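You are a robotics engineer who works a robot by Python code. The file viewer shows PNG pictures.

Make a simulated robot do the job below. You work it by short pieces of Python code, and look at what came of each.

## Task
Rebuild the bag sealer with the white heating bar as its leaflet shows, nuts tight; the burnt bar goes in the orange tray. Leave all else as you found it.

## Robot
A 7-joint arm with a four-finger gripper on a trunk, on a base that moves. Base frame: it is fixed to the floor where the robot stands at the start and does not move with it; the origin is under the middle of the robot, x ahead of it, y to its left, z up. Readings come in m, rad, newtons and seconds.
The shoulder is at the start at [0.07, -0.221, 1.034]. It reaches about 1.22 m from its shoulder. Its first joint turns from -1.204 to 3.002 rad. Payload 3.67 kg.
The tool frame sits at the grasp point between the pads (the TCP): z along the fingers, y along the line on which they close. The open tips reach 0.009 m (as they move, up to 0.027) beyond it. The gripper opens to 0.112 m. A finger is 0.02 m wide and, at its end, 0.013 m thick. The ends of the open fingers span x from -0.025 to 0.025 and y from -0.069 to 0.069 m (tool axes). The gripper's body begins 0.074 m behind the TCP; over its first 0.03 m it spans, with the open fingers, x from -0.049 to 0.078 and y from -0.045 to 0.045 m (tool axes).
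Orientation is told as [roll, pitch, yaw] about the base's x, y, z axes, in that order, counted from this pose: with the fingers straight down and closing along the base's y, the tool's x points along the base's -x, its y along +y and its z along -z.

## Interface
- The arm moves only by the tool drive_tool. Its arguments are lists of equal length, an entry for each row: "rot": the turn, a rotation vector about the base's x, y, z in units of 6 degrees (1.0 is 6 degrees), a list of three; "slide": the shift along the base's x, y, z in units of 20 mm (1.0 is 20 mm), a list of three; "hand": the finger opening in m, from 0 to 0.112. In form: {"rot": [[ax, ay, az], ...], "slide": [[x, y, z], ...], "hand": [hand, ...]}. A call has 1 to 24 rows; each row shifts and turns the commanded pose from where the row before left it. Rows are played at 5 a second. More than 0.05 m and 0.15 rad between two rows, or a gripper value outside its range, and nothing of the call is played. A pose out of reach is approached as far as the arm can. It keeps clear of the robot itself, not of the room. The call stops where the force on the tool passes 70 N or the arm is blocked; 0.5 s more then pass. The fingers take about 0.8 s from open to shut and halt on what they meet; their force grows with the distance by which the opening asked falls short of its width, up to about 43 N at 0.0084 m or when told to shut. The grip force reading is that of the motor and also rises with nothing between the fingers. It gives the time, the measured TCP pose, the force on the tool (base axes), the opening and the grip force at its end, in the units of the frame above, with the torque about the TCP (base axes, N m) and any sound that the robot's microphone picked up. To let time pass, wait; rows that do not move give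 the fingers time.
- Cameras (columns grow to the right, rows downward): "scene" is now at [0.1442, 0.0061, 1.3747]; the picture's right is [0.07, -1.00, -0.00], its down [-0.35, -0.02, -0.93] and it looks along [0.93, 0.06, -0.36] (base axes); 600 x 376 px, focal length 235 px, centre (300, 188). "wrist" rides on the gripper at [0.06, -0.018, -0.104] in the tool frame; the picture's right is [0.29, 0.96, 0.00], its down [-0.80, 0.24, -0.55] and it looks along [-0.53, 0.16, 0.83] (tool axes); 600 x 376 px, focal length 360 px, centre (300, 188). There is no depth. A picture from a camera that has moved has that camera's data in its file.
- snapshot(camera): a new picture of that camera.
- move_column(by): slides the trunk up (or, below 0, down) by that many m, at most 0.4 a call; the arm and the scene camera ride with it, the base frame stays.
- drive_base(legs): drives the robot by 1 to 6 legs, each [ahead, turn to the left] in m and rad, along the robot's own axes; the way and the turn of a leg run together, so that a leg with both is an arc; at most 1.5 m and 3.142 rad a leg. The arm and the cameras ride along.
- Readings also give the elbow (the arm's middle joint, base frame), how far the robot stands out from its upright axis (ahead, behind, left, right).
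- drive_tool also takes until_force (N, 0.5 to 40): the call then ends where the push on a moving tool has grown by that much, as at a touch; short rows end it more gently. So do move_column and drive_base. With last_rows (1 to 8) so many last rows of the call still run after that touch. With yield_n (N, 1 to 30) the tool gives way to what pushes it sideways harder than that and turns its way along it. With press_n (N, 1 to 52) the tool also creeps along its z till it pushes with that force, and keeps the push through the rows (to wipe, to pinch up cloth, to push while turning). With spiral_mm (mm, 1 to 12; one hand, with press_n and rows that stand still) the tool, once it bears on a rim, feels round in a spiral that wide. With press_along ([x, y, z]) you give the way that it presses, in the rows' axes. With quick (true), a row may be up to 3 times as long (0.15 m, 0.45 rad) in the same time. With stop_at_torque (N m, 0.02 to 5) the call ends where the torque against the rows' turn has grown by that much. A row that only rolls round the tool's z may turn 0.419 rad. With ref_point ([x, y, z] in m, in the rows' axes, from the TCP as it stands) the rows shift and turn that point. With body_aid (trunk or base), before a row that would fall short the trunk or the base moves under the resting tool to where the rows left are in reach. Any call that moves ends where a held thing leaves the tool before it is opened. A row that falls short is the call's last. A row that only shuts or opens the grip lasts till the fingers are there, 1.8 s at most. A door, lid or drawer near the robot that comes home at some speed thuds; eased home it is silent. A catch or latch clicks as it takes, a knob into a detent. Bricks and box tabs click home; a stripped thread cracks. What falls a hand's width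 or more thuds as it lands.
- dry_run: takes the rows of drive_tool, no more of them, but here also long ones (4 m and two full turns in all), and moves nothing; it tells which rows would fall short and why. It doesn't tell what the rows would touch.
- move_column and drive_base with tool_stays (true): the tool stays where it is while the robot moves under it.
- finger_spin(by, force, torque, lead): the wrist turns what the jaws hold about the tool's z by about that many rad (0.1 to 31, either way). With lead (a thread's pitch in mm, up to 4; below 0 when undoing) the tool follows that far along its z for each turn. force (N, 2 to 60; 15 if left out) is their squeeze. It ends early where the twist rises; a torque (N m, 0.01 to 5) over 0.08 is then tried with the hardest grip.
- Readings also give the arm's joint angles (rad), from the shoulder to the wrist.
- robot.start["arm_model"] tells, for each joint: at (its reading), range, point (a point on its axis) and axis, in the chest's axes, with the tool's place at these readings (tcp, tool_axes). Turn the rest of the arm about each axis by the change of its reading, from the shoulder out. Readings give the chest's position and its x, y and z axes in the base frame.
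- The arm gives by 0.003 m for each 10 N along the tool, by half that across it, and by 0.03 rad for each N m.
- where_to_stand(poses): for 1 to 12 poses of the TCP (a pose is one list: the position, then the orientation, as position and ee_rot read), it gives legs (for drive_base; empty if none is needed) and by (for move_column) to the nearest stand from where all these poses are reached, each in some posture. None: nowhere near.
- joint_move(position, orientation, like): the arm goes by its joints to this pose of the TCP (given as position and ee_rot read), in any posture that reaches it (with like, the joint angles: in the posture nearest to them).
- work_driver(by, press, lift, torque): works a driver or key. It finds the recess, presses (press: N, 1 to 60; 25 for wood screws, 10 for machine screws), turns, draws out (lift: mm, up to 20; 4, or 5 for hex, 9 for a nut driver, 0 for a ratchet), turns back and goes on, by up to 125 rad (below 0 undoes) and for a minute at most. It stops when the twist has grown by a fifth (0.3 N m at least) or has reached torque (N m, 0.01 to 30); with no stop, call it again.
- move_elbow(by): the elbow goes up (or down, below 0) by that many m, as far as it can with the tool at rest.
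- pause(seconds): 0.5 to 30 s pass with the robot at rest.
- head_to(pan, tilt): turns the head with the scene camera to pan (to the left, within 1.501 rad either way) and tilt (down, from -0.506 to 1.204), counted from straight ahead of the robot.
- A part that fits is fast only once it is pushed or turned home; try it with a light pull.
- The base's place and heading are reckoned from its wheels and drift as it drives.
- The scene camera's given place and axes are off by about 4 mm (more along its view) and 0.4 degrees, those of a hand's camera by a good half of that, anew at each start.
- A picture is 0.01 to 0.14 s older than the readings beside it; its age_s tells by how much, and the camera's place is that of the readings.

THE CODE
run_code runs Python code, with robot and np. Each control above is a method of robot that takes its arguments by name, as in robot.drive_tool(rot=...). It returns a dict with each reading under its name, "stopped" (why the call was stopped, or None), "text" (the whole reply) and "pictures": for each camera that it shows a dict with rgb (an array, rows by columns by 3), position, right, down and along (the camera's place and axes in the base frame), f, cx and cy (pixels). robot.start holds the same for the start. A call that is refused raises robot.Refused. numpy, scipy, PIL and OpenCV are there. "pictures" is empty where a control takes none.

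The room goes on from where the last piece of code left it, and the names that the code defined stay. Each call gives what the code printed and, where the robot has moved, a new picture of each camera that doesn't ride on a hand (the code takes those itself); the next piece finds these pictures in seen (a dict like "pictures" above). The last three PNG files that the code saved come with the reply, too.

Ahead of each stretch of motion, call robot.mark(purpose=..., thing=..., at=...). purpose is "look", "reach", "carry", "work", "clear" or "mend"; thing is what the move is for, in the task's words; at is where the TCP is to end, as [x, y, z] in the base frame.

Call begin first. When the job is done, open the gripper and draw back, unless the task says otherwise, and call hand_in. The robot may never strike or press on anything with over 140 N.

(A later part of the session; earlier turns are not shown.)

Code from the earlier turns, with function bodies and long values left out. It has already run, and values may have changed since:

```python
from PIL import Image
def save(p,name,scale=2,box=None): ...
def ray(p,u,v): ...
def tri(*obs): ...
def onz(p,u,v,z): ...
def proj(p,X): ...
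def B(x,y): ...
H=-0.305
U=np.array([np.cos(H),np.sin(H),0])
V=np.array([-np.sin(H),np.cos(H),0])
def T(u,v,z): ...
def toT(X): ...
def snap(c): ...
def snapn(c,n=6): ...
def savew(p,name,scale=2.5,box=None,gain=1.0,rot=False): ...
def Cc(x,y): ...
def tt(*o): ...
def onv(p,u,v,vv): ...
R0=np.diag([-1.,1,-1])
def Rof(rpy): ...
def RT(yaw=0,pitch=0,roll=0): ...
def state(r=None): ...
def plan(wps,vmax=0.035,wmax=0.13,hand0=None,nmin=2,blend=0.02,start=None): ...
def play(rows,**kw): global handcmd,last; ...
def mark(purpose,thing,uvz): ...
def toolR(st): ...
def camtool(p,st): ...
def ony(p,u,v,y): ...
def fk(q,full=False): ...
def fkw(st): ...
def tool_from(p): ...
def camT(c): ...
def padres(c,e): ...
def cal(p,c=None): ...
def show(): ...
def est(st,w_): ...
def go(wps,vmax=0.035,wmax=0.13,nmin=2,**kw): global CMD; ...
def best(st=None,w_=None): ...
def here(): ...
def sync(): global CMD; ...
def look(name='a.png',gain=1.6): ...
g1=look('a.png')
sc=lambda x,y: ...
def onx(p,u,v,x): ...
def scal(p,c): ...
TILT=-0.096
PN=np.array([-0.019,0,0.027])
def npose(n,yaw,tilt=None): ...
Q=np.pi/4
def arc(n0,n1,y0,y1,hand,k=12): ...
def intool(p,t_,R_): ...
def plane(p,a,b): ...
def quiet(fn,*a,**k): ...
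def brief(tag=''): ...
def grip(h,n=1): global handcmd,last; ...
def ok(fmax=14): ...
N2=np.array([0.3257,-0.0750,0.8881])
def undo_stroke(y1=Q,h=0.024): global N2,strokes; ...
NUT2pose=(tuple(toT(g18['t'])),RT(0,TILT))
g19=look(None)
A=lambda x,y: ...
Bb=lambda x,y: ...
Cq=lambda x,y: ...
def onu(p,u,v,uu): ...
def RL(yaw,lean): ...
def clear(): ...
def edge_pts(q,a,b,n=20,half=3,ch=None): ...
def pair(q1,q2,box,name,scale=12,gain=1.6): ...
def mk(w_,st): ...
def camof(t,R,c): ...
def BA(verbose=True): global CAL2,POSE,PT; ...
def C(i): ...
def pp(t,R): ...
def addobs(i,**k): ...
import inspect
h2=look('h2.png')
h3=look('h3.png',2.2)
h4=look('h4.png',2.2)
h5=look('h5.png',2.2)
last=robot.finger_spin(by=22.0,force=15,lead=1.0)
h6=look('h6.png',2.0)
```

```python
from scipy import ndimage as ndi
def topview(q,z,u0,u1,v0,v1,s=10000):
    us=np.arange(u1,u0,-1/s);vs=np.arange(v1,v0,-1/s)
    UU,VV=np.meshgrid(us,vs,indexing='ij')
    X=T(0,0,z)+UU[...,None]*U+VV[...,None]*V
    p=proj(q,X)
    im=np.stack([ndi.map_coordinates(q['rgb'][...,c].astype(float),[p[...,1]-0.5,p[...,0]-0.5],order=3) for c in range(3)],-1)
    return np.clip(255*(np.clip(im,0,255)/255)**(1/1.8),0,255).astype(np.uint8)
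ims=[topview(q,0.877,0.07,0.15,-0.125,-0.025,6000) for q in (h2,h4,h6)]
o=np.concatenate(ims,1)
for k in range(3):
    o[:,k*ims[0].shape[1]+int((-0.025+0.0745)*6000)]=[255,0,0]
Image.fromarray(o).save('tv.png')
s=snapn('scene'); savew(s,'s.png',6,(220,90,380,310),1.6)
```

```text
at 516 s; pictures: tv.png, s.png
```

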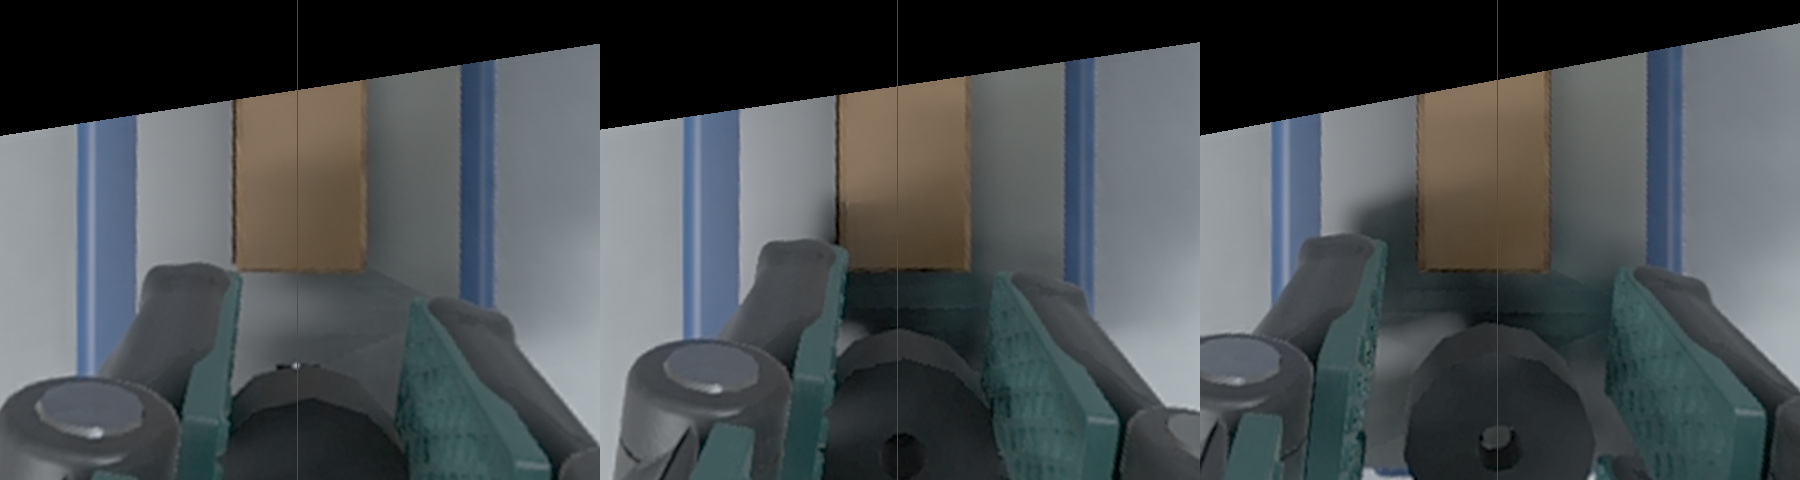

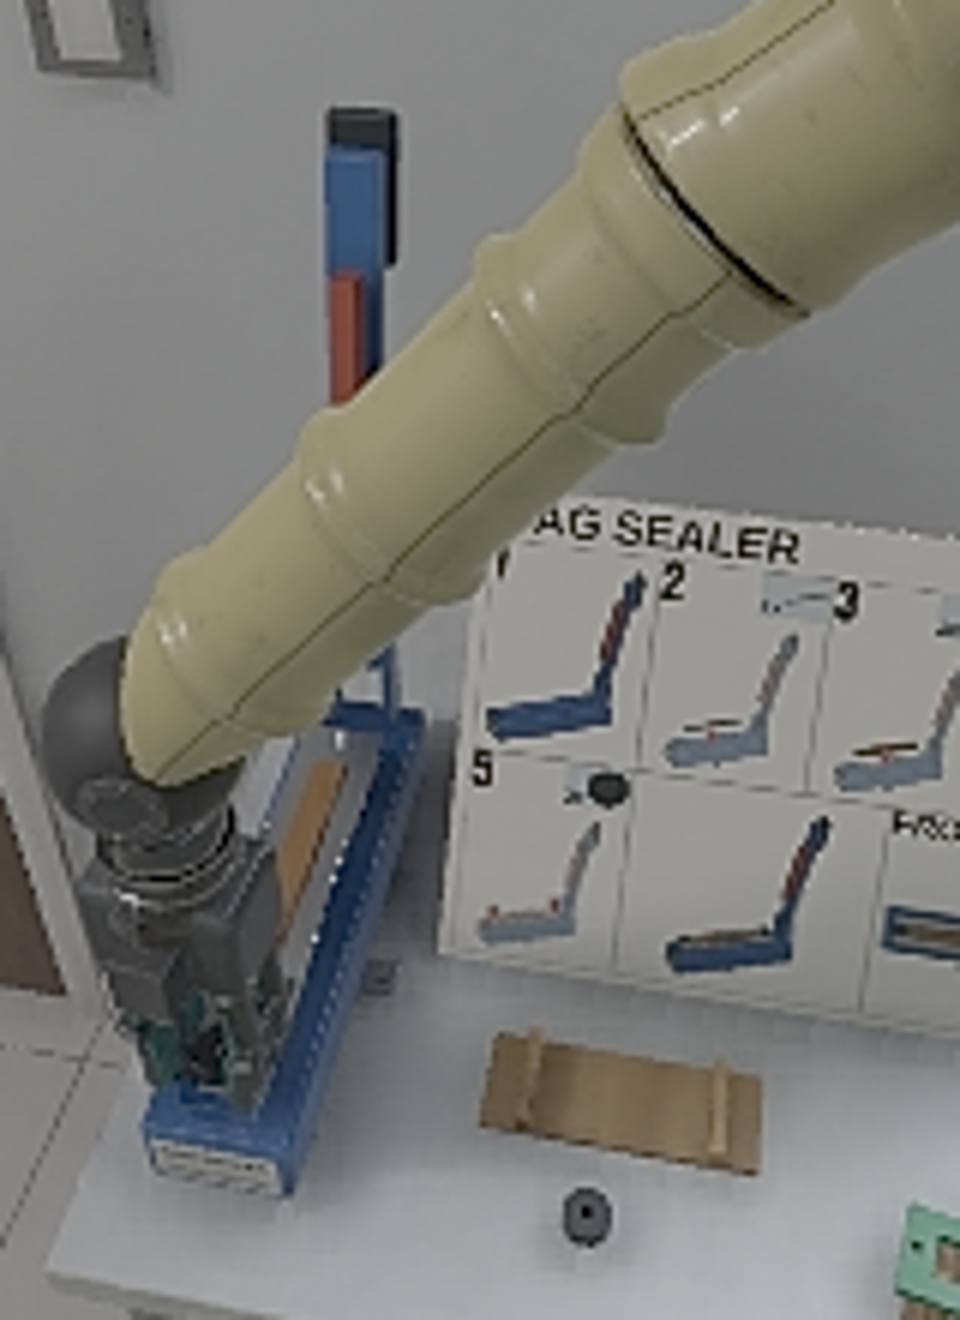

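```python
sync(); turned1=2.79+14.975
S1=(0.0850,-0.0738)
mark('work','front knob nut',S1+(0.9112,))
quiet(go,[(S1+(0.9122,),RT(3.03),0.030)],vmax=0.01); brief('centre')
for i in range(4):
    if i:
        grip(0.034); quiet(go,[(S1+(0.9120,),RT(3.0),0.034)],wmax=0.14); brief('back')
        if not ok(): break
    grip(0.021); brief('grip')
    y0=here()['ee_rot'][2]-H
    quiet(go,[(S1+(0.9116,),RT(0.75),0.021)],wmax=0.14,stop_at_torque=0.15); brief('turn'); show()
    turned1+=(y0-(here()['ee_rot'][2]-H))%(2*np.pi)
    if not ok(): break
print(turned1)
h7=look('h7.png',2.0)
```

```text
centre 516.6 F [-0.2 -0.6  0. ] Tq [0.0, -0.02, 0.02] w 0.0299 0.1 elb [ 0.0908 -0.4029  1.4877] None []
grip 517.1 F [-0.2  5.  -0.5] Tq [0.09, 0.0, 0.01] w 0.0244 11.1 elb [ 0.0908 -0.4029  1.4877] None []
turn 521.3 F [1.3 5.2 2.2] Tq [0.11, 0.04, 0.02] w 0.0244 10.9 elb [ 0.0641 -0.3652  1.5162] None []
    true uvz [ 0.0855 -0.0748  0.9108] rpy [ 0.0019 -0.0038  0.7537]
back 526.3 F [ 0.5 -1.  -0.1] Tq [-0.01, -0.02, 0.0] w 0.0335 0.1 elb [ 0.1301 -0.4586  1.4268] None []
grip 526.9 F [ 0.5  3.9 -0.4] Tq [0.0, 0.03, 0.03] w 0.0247 15.2 elb [ 0.1301 -0.4586  1.4268] None []
turn 531.0 F [ 2.9  3.  -0.4] Tq [0.11, -0.02, -0.01] w 0.0247 14.8 elb [ 0.0666 -0.3694  1.5136] None []
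    true uvz [ 0.0843 -0.0747  0.9112] rpy [ 0.002  -0.0024  0.7571]
back 535.7 F [0.6 0.4 0. ] Tq [-0.01, 0.01, 0.0] w 0.0339 0.0 elb [ 0.1299 -0.4578  1.4206] None []
grip 536.4 F [2.2 4.5 0.1] Tq [-0.09, 0.03, -0.06] w 0.0263 20.8 elb [ 0.1299 -0.4578  1.4206] None []
turn 540.5 F [1.1 2.9 0.4] Tq [-0.02, -0.01, 0.05] w 0.0263 21.0 elb [ 0.0725 -0.3728  1.5104] None []
    true uvz [ 0.0851 -0.0745  0.9116] rpy [ 0.0017 -0.0036  0.7555]
back 545.2 F [-0.5 -0.4  0.5] Tq [-0.02, -0.01, 0.03] w 0.0342 0.0 elb [ 0.1277 -0.4613  1.4196] None []
grip 545.9 F [-1.9  3.5 -0.1] Tq [-0.02, -0.01, -0.04] w 0.0252 16.2 elb [ 0.1329 -0.4584  1.4198] None []
turn 550.0 F [-1.1  5.4  0.9] Tq [0.23, -0.01, 0.04] w 0.0245 14.3 elb [ 0.0744 -0.3769  1.5093] None []
    true uvz [ 0.0853 -0.0746  0.9114] rpy [0.0043 0.0042 0.7569]
26.783427816654598
at 550 s; pictures: scene, h7.png
```

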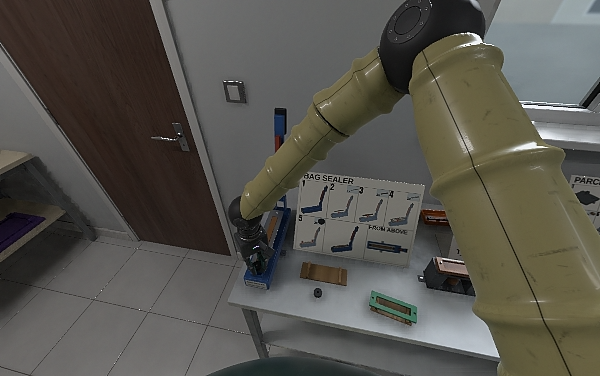

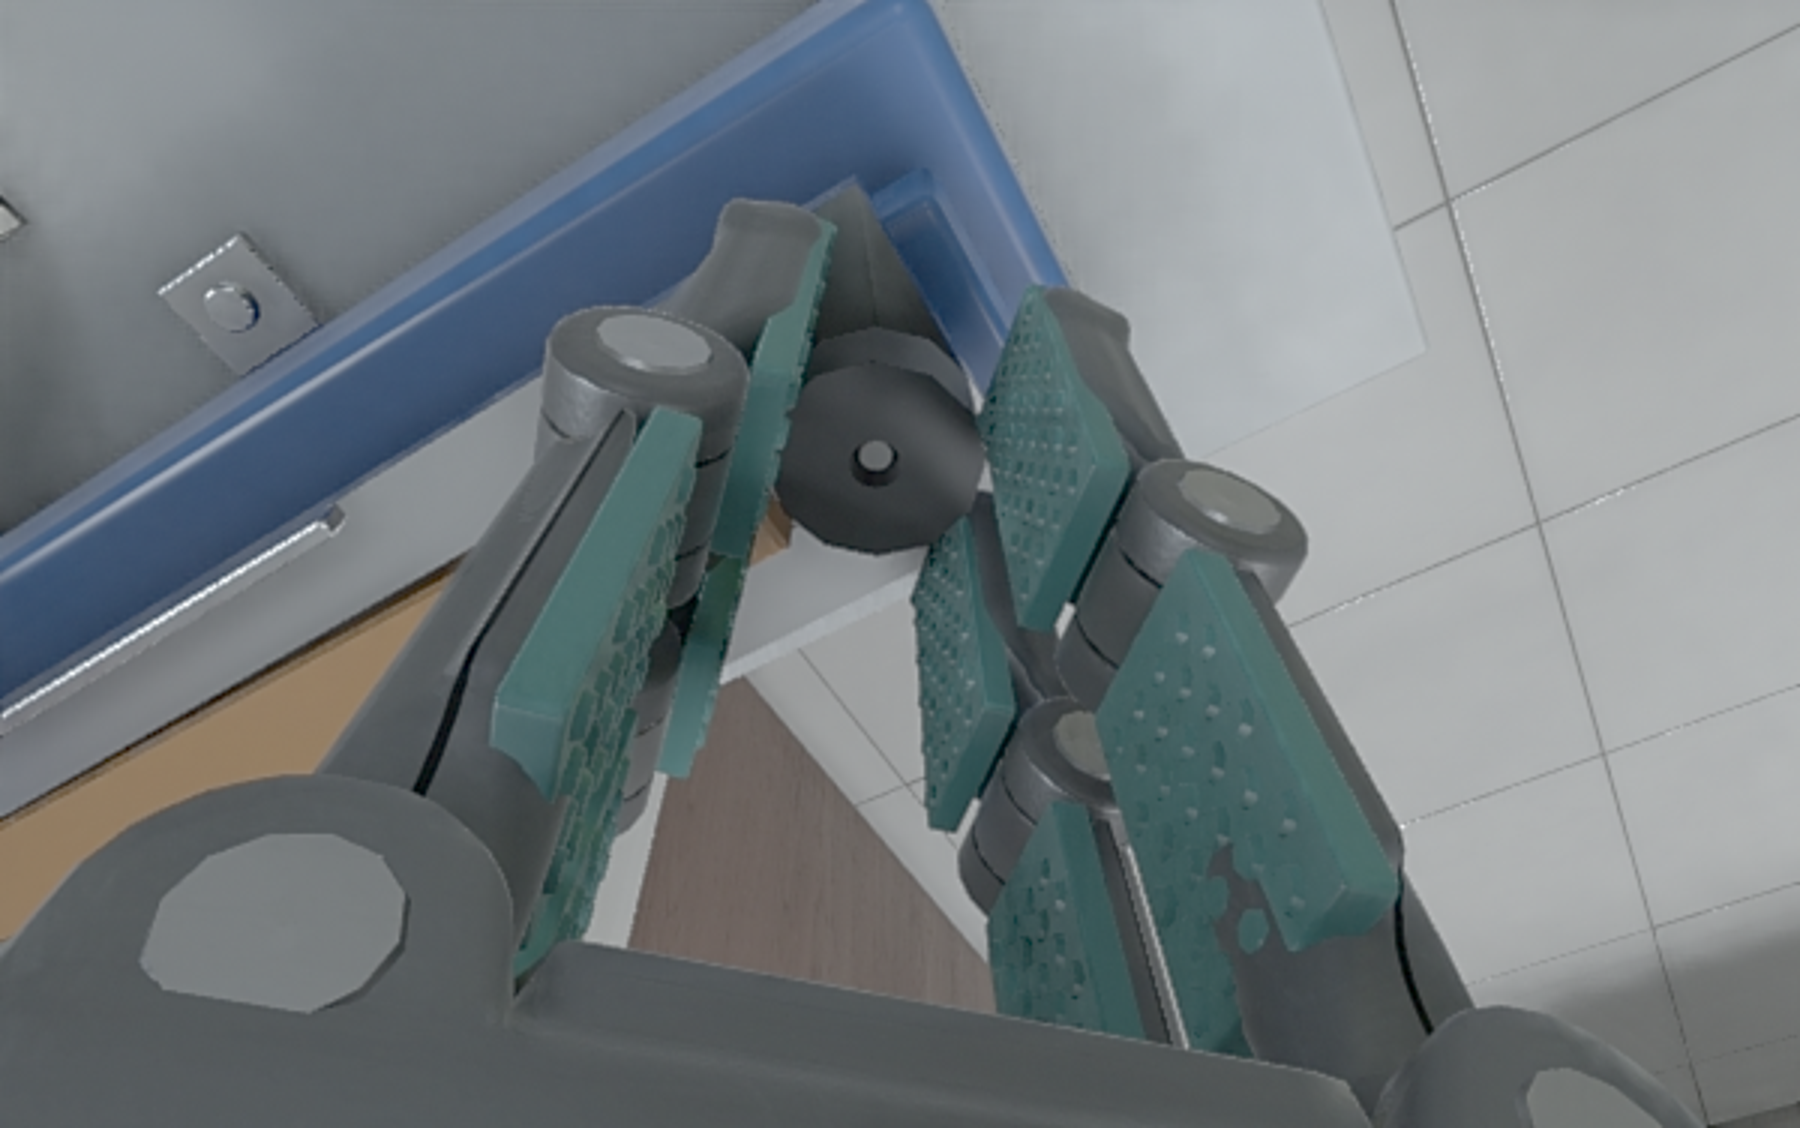

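```python
pair(g1,h7,(272,135,312,175),'p1.png',18,2.0)
print(NUT2pose, N2, TILT, PN)
print('g1 nut', toT(g1['t']), 'g19', toT(g19['t']))
print(toT(onz(h7,875/3,462/3,0.8934)))
savew(g19,'g19.png',3,None,1.6)
```

```text
((np.float64(0.05009826250873531), np.float64(-0.2749156979246895), np.float64(0.8314763948118394)), Rotation.from_matrix(array([[ 0.9495,  0.3003, -0.0914],
                            [-0.2989,  0.9538,  0.0288],
                            [ 0.0959,  0.    ,  0.9954]]))) [ 0.3257 -0.075   0.8911] -0.096 [-0.019  0.     0.027]
g1 nut [ 0.0855 -0.0742  0.9095] g19 [ 0.0504 -0.2754  0.8312]
[ 0.0854 -0.0748  0.8934]
at 550 s; pictures: p1.png, g19.png
```

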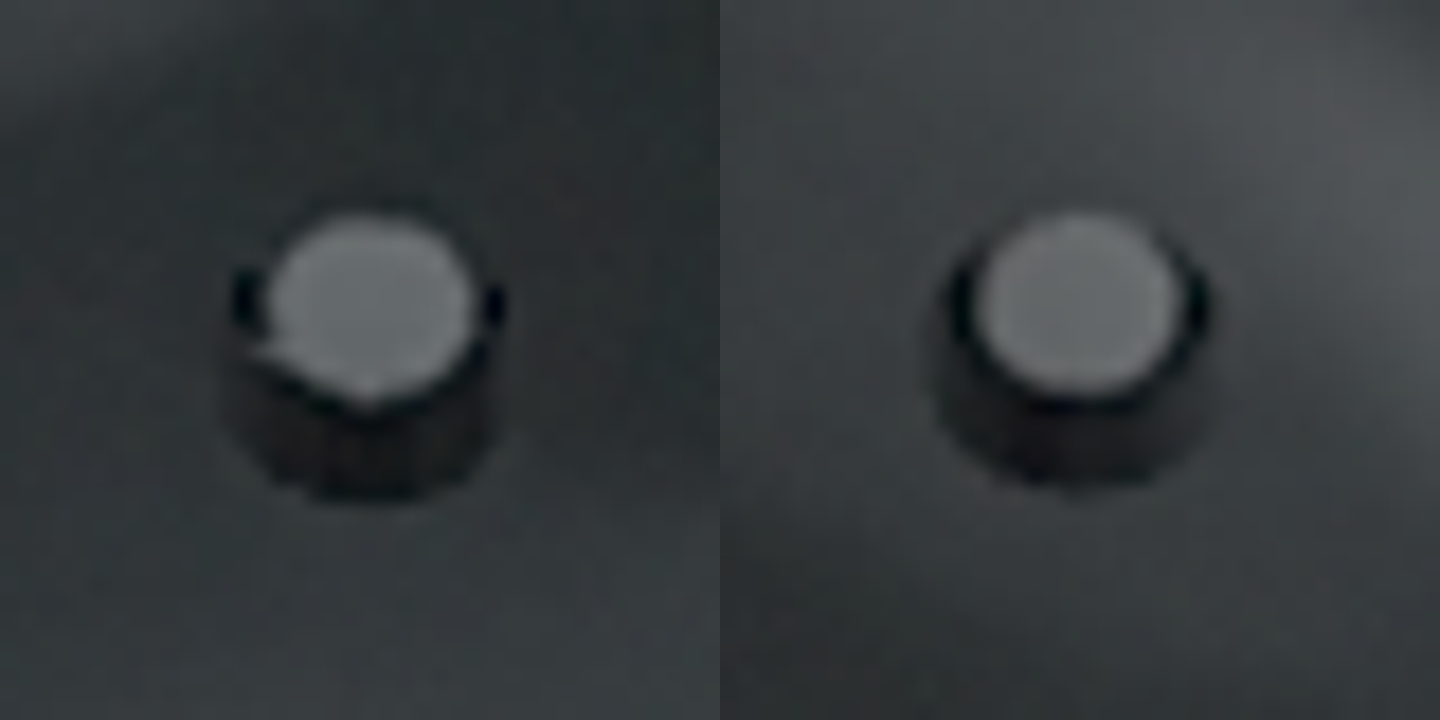

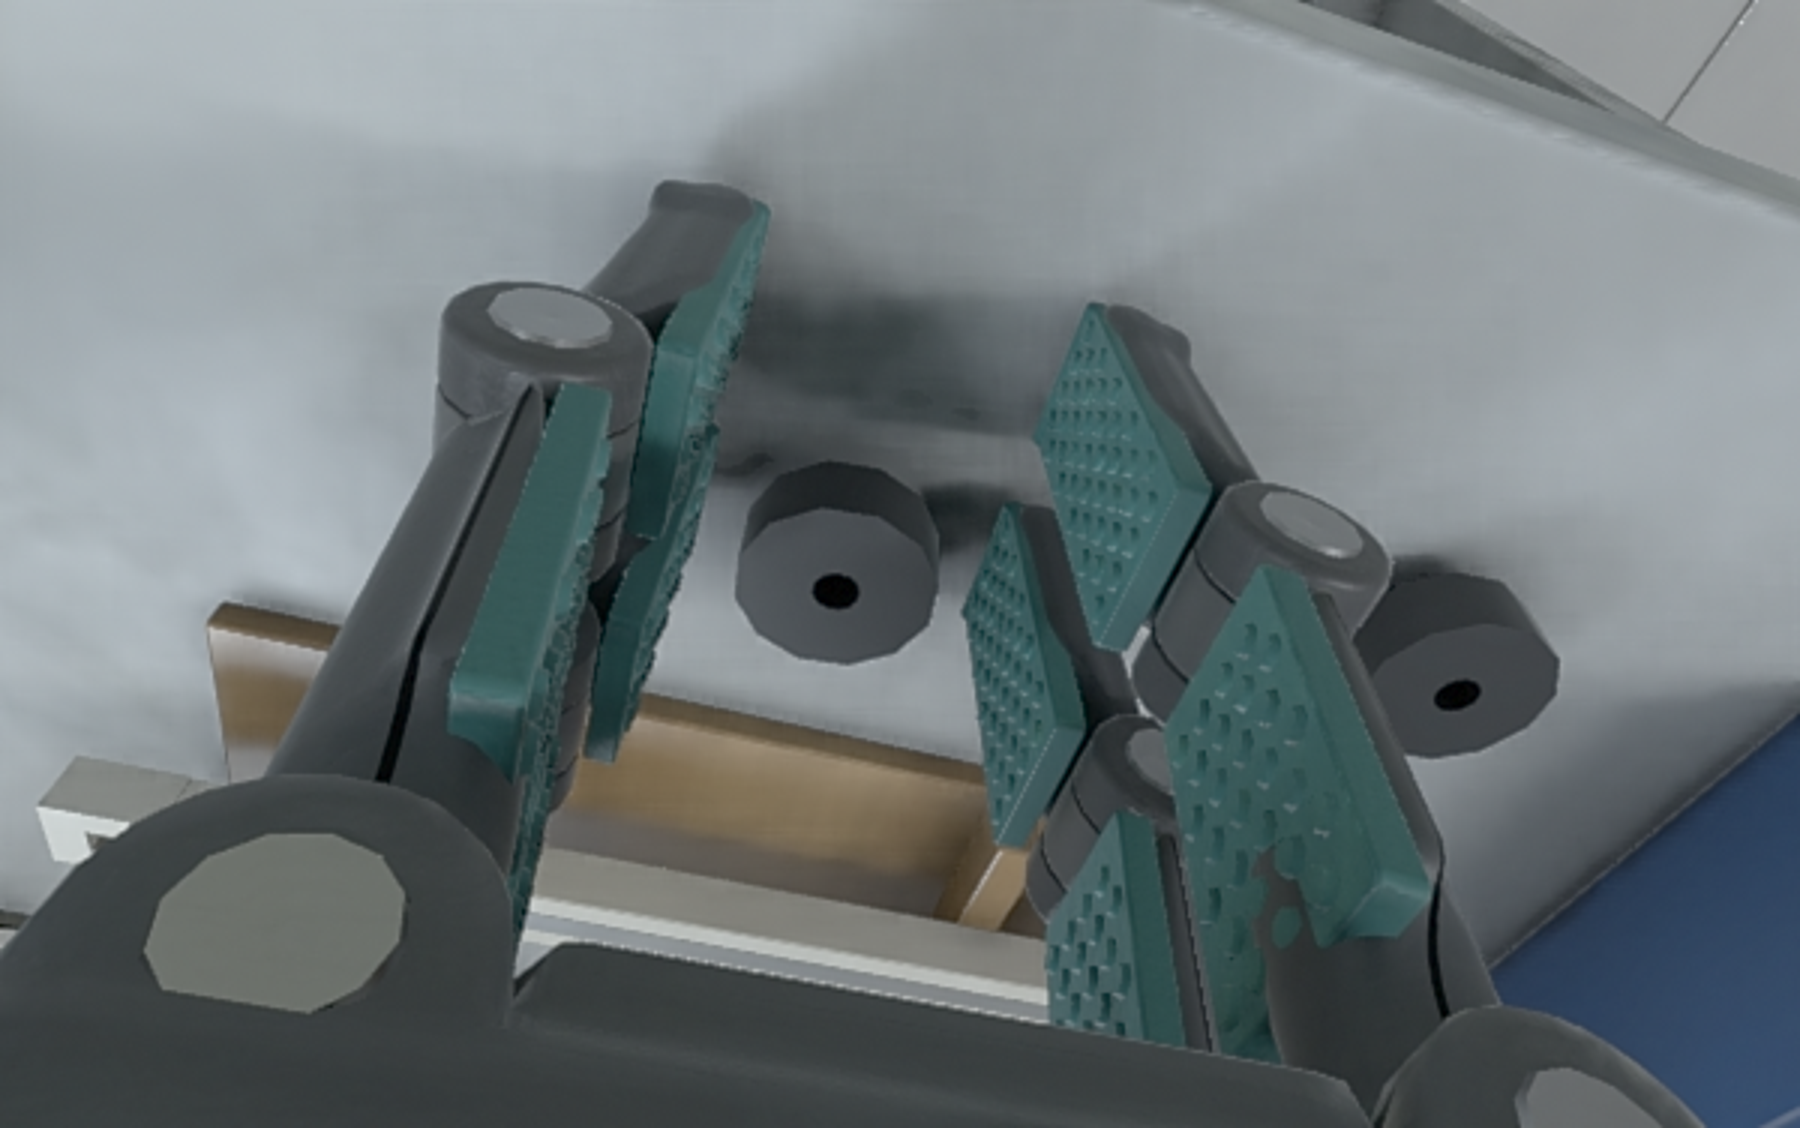

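```python
mark('reach','rear knob nut',NUT2pose[0])
grip(0.038)
go([((0.085,-0.0745,0.942),RT(0.72),0.040),((0.068,-0.17,0.935),RT(0.35,TILT/2),0.040),((0.0505,-0.268,0.875),RT(0,TILT),0.040),((0.0503,-0.2745,0.852),RT(0,TILT),0.040)]); brief()
h8=look('h8.png')
print(proj(h8,T(0.0726,-0.2752,0.8157))*3)
```

```text
t 554.0 uvz [ 0.0497 -0.2752  0.8513] rpy [-0.002 -0.091  0.001] F [ 0.2 -0.2  1.1] Tq [0.0, 0.0, 0.05] w 0.0408 gf 0.1 stop None
    ['joint angles: [2.145, -0.061, 0.59, 2.264, -1.829, -0.508, 2.204]', "joints allow a turn about the tool's z of: [0.873, -1.047]"]
    true uvz [ 0.0501 -0.2758  0.8523] rpy [-0.0015 -0.0912  0.0016]
 554.0 F [ 0.2 -0.2  1.1] Tq [0.0, 0.0, 0.05] w 0.0408 0.1 elb [ 0.0939 -0.4762  1.5042] None []
[847.8292 505.7665]
at 554 s; pictures: scene, h8.png
```

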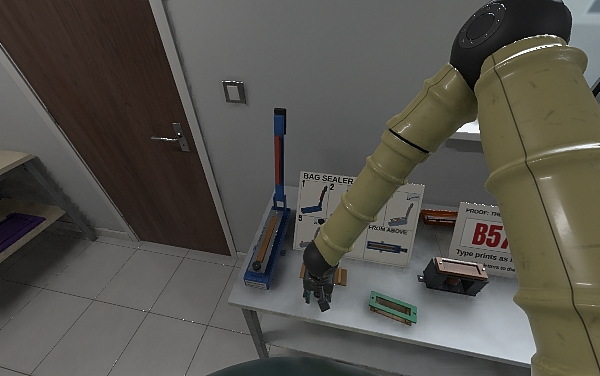

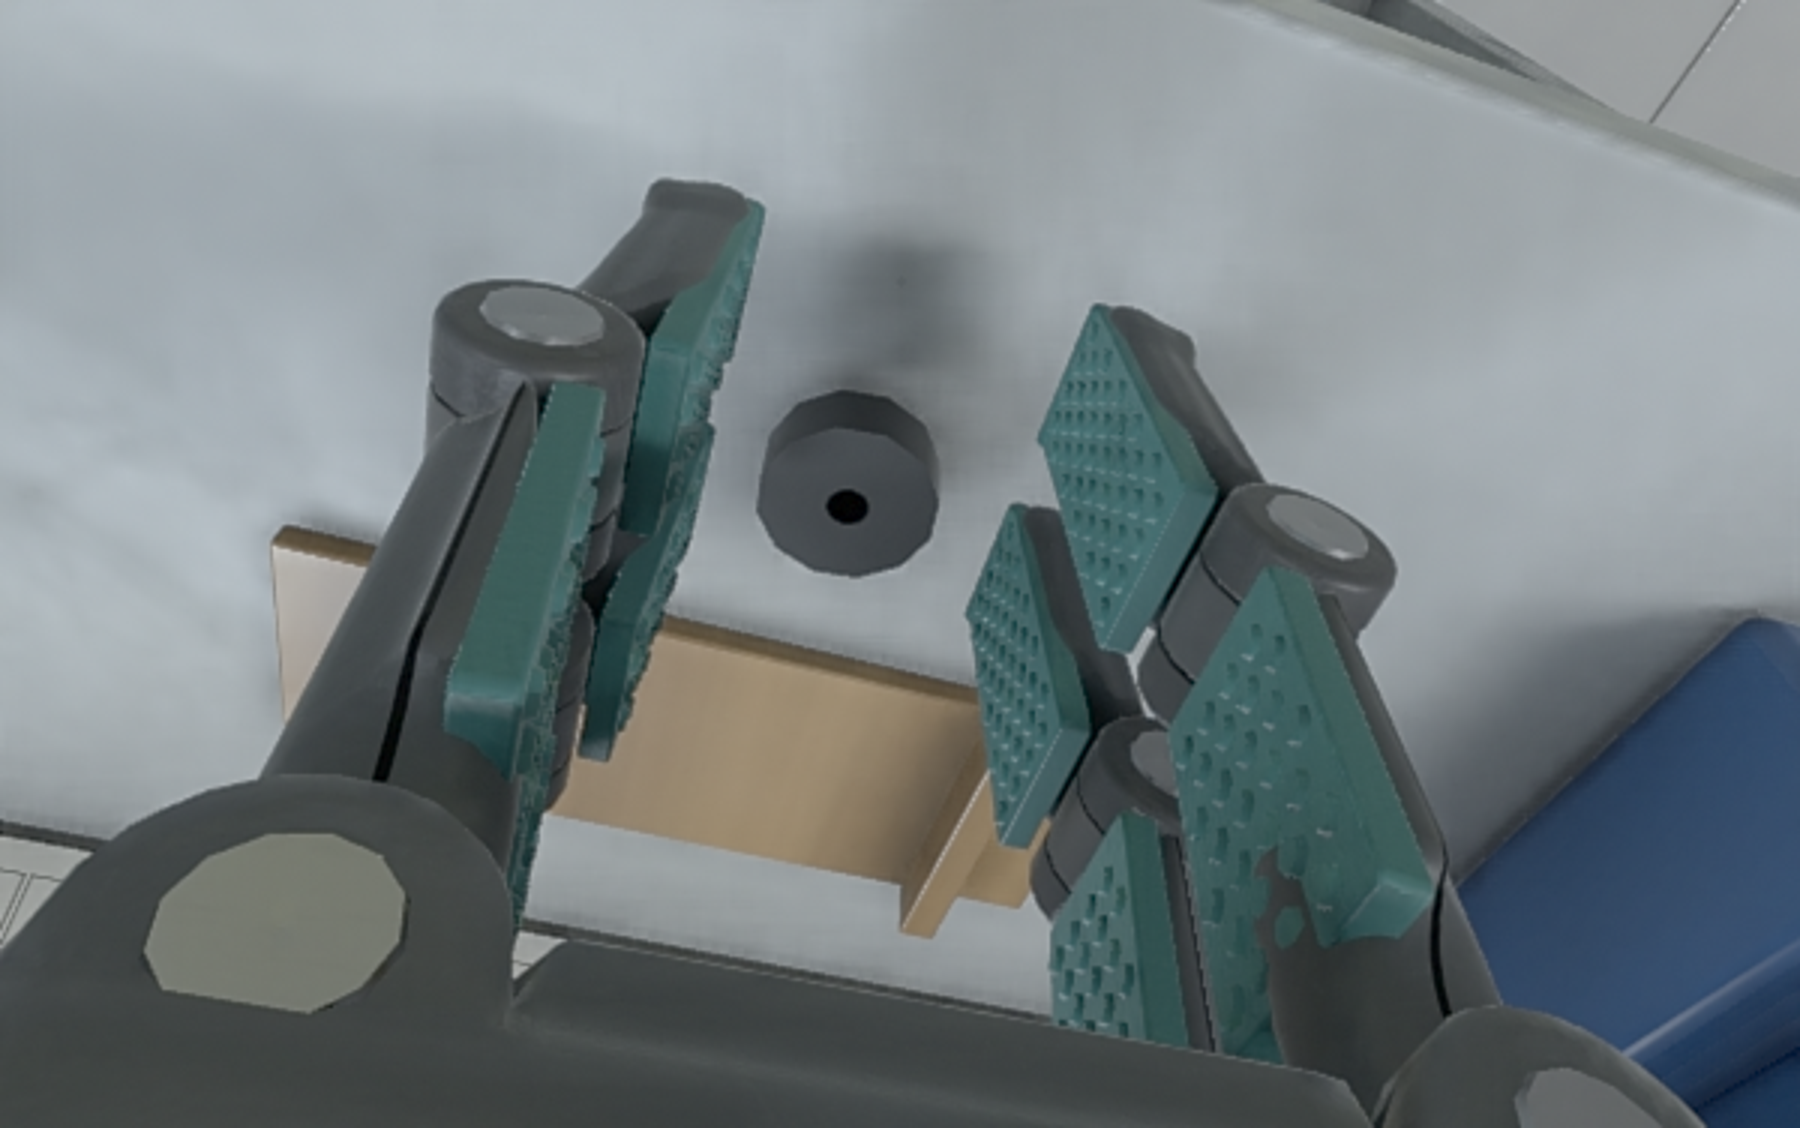

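```python
go([((0.0502,-0.2749,0.8315),RT(0,TILT),0.036)],vmax=0.01); brief()
grip(0.018); brief('grip'); show()
h9=look('h9.png')
```

```text
t 555.2 uvz [ 0.0502 -0.2754  0.8328] rpy [-0.002 -0.091  0.003] F [-0.7  0.1 -0.4] Tq [0.01, 0.02, 0.03] w 0.038 gf 0.0 stop None
    ['joint angles: [2.098, -0.063, 0.578, 2.246, -1.887, -0.522, 2.243]', "joints allow a turn about the tool's z of: [1.571, -1.047]"]
    true uvz [ 0.05   -0.2765  0.8324] rpy [-0.0022 -0.0905  0.0023]
 555.2 F [-0.7  0.1 -0.4] Tq [0.01, 0.02, 0.03] w 0.038 0.0 elb [ 0.1091 -0.4777  1.4849] None []
grip 556.0 F [ 0.2 -0.6  0.4] Tq [0.01, 0.01, 0.02] w 0.0282 37.9 elb [ 0.1108 -0.476   1.4848] None []
    true uvz [ 0.0498 -0.2766  0.832 ] rpy [-0.0021 -0.0898  0.0023]
at 556 s; pictures: scene, h9.png
```

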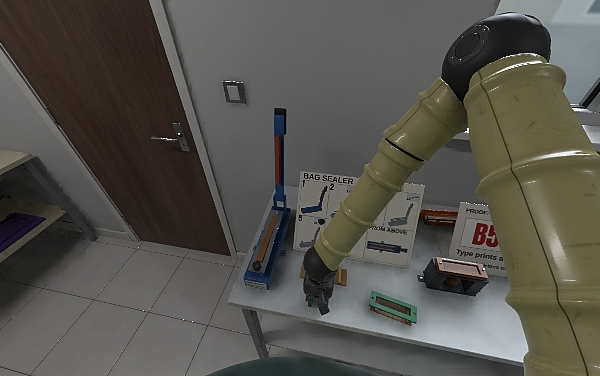

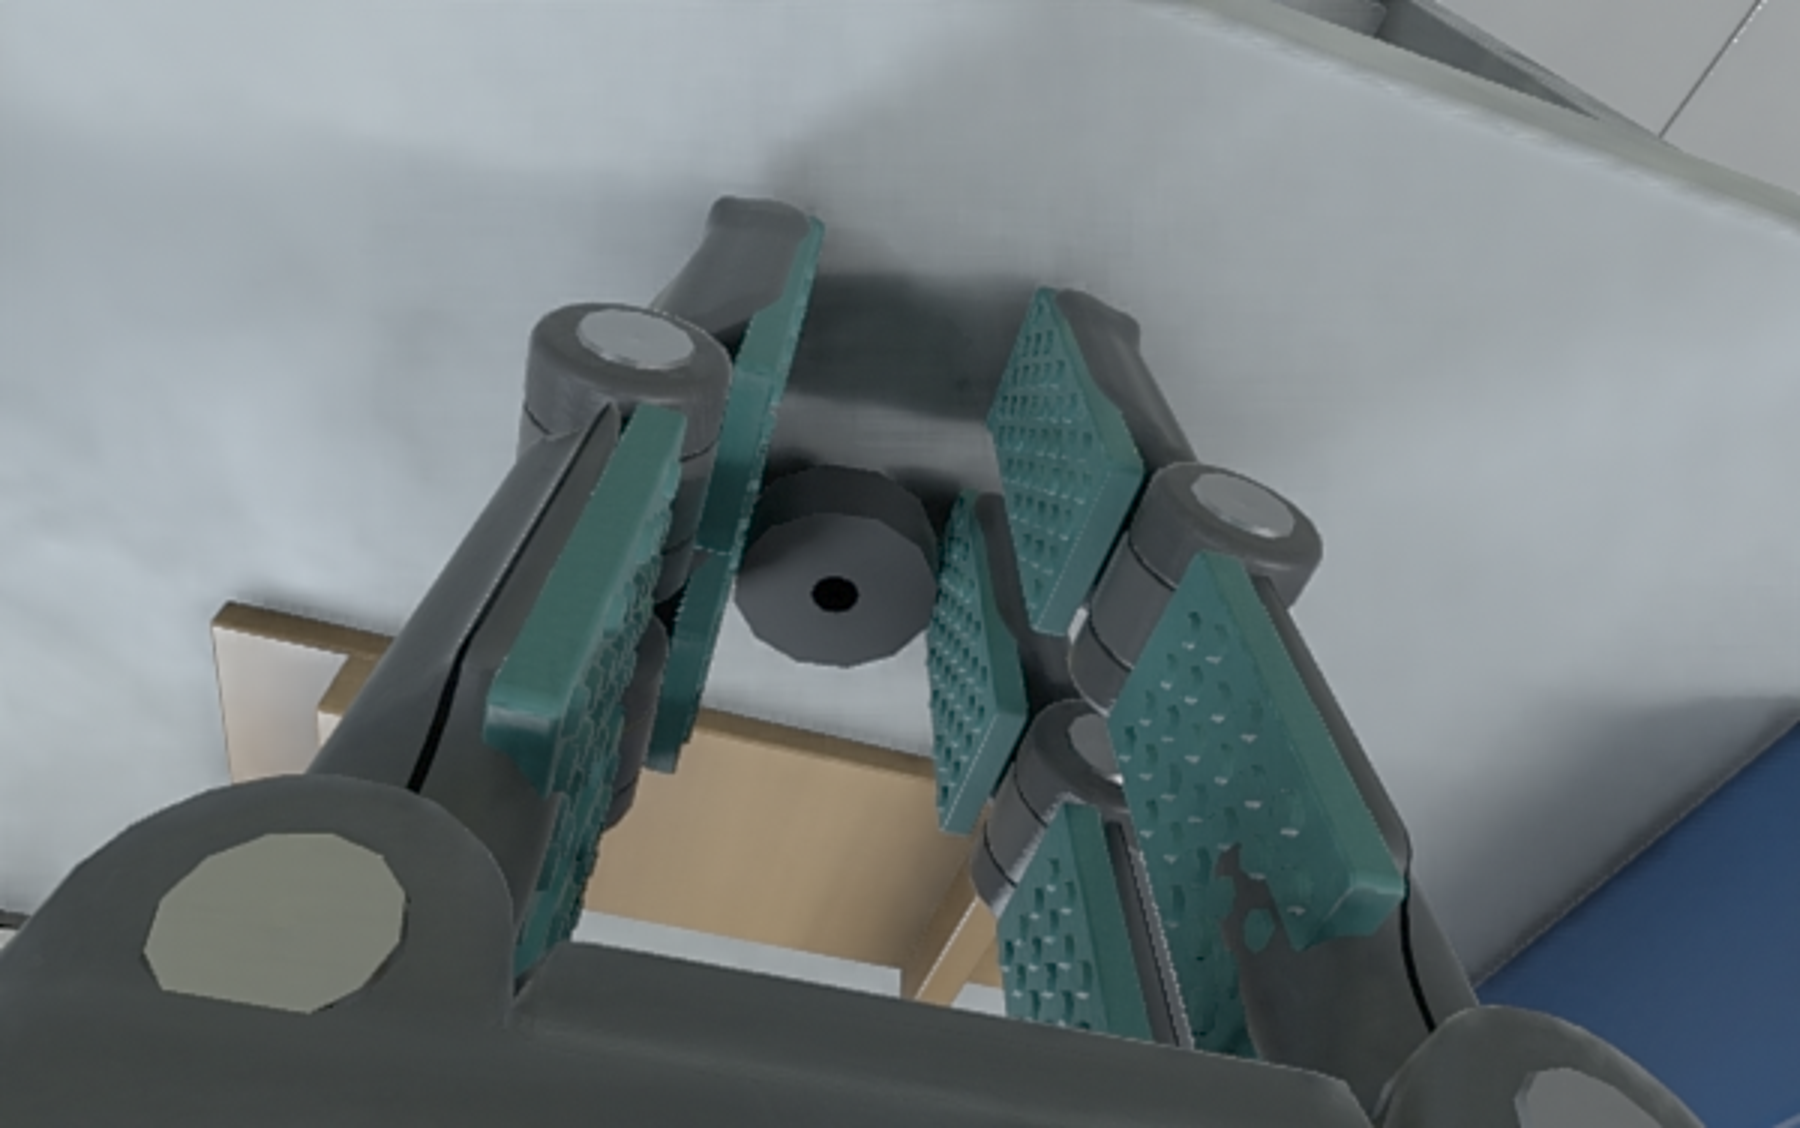

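```python
hp2=onz(h9,834/3,594/3,0.8160); print('nut top',toT(hp2))
top2=h9['R'].T@(hp2-h9['t']); bot2=h9['R'].T@(hp2-[0,0,0.016]-h9['t']); print(top2,bot2)
tipn=toT(h9['t']+h9['R']@PN); print('tip',tipn)
def bpose(b,yaw,tilt=-0.091):
    R=RT(yaw,tilt); return tuple(toT(T(*b)-R.as_matrix()@R0@bot2)),R
S2=(0.3252,-0.0750)
mark('carry','rear knob nut',bpose(S2+(0.8815,),Q)[0])
go([bpose((0.074,-0.274,0.85),0)+(None,),bpose((0.085,-0.25,0.895),0)+(None,),bpose((0.17,-0.14,0.935),0.2)+(None,),bpose((0.29,-0.079,0.93),0.65)+(None,),bpose(S2+(0.908,),Q)+(None,)]); brief()
h10=look('h10.png',2.0)
for z in (0.8905,0.876): print('stud px',z,proj(h10,T(0.3252,-0.0752,z))*3)
print('nut bottom',toT(h10['t']+h10['R']@bot2))
```

```text
nut top [ 0.0725 -0.2766  0.816 ]
[-0.0212  0.      0.018 ] [-0.0197  0.      0.0339]
tip [ 0.0712 -0.2766  0.8068]
t 559.5 uvz [ 0.3098 -0.092   0.9391] rpy [-0.001 -0.087  0.789] F [ 0.6  0.3 -0.4] Tq [0.02, 0.0, -0.01] w 0.0282 gf 38.1 stop None
    ['joint angles: [1.913, -0.016, 0.944, 1.506, -1.168, -0.934, 0.51]', "joints allow a turn about the tool's z of: [2.793, -3.491]"]
    true uvz [ 0.3098 -0.0926  0.9389] rpy [-0.0015 -0.0855  0.788 ]
 559.5 F [ 0.6  0.3 -0.4] Tq [0.02, 0.0, -0.01] w 0.0282 38.1 elb [ 0.1416 -0.4896  1.4019] None []
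stud px 0.8905 [855.4195 468.9707]
stud px 0.876 [860.0164 422.0886]
nut bottom [ 0.3257 -0.0766  0.9068]
at 559 s; pictures: scene, h10.png
```

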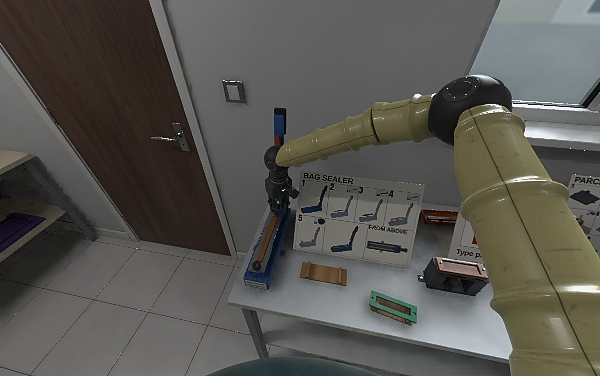

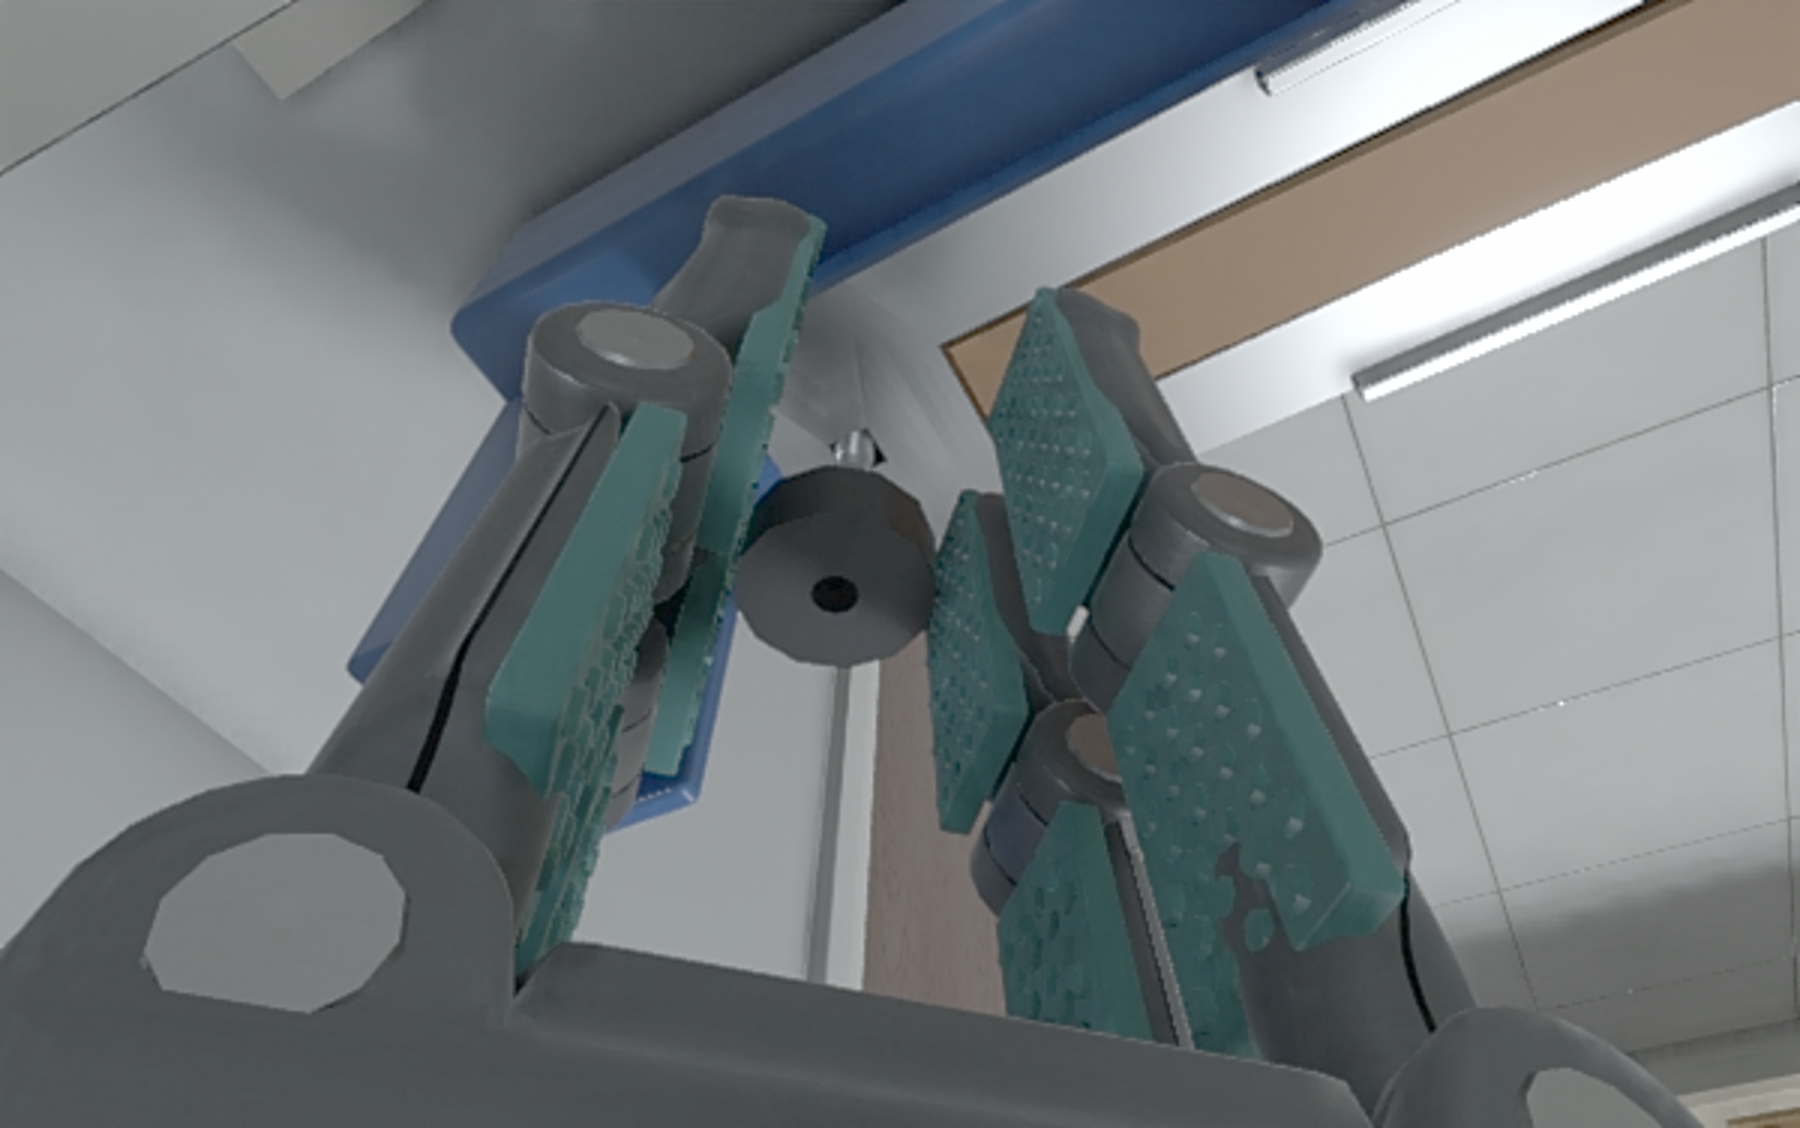

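```python
savew(h10,'c.png',14,(255,100,345,170),2.0)
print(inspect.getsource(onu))
for nm,px in (('hole near corner',(866,429)),('hole right corner',(886,459)),('hole left corner',(831,446)),('window corner',(941,347))):
    print(nm,[np.round(toT(onz(h10,px[0]/3,px[1]/3,z)),4) for z in (0.876,0.88,0.884,0.888)])
s=snapn('scene'); savew(s,'s.png',8,(225,170,325,300),1.6)
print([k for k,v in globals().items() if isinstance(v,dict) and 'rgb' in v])
```

```text
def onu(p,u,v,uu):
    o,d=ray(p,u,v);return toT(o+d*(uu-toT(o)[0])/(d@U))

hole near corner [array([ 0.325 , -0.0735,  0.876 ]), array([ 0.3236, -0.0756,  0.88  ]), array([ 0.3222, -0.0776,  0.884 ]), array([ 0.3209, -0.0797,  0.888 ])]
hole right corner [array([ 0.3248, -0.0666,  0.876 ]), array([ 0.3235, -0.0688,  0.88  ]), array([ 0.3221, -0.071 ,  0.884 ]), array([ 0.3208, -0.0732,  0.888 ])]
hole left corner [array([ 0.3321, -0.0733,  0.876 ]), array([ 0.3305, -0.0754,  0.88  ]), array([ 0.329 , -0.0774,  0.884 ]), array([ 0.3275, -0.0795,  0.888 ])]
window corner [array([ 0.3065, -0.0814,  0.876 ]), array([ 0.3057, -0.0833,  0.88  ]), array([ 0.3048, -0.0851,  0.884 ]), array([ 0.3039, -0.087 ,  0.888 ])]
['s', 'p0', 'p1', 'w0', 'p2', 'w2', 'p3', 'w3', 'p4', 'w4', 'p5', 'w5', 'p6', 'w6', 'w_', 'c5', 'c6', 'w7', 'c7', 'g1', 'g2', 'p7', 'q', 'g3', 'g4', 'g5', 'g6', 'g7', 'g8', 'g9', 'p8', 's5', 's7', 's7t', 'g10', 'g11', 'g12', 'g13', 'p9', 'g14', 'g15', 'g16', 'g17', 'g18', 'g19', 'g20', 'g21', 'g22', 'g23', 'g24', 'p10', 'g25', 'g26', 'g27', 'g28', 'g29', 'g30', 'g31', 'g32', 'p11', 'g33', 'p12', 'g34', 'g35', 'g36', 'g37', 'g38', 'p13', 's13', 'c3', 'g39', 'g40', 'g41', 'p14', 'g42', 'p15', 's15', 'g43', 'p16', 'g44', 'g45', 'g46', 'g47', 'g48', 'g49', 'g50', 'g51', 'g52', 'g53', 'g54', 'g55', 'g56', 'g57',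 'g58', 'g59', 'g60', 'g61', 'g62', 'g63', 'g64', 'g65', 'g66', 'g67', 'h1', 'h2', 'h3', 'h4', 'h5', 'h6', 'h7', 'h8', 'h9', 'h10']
at 559 s; pictures: c.png, s.png
```

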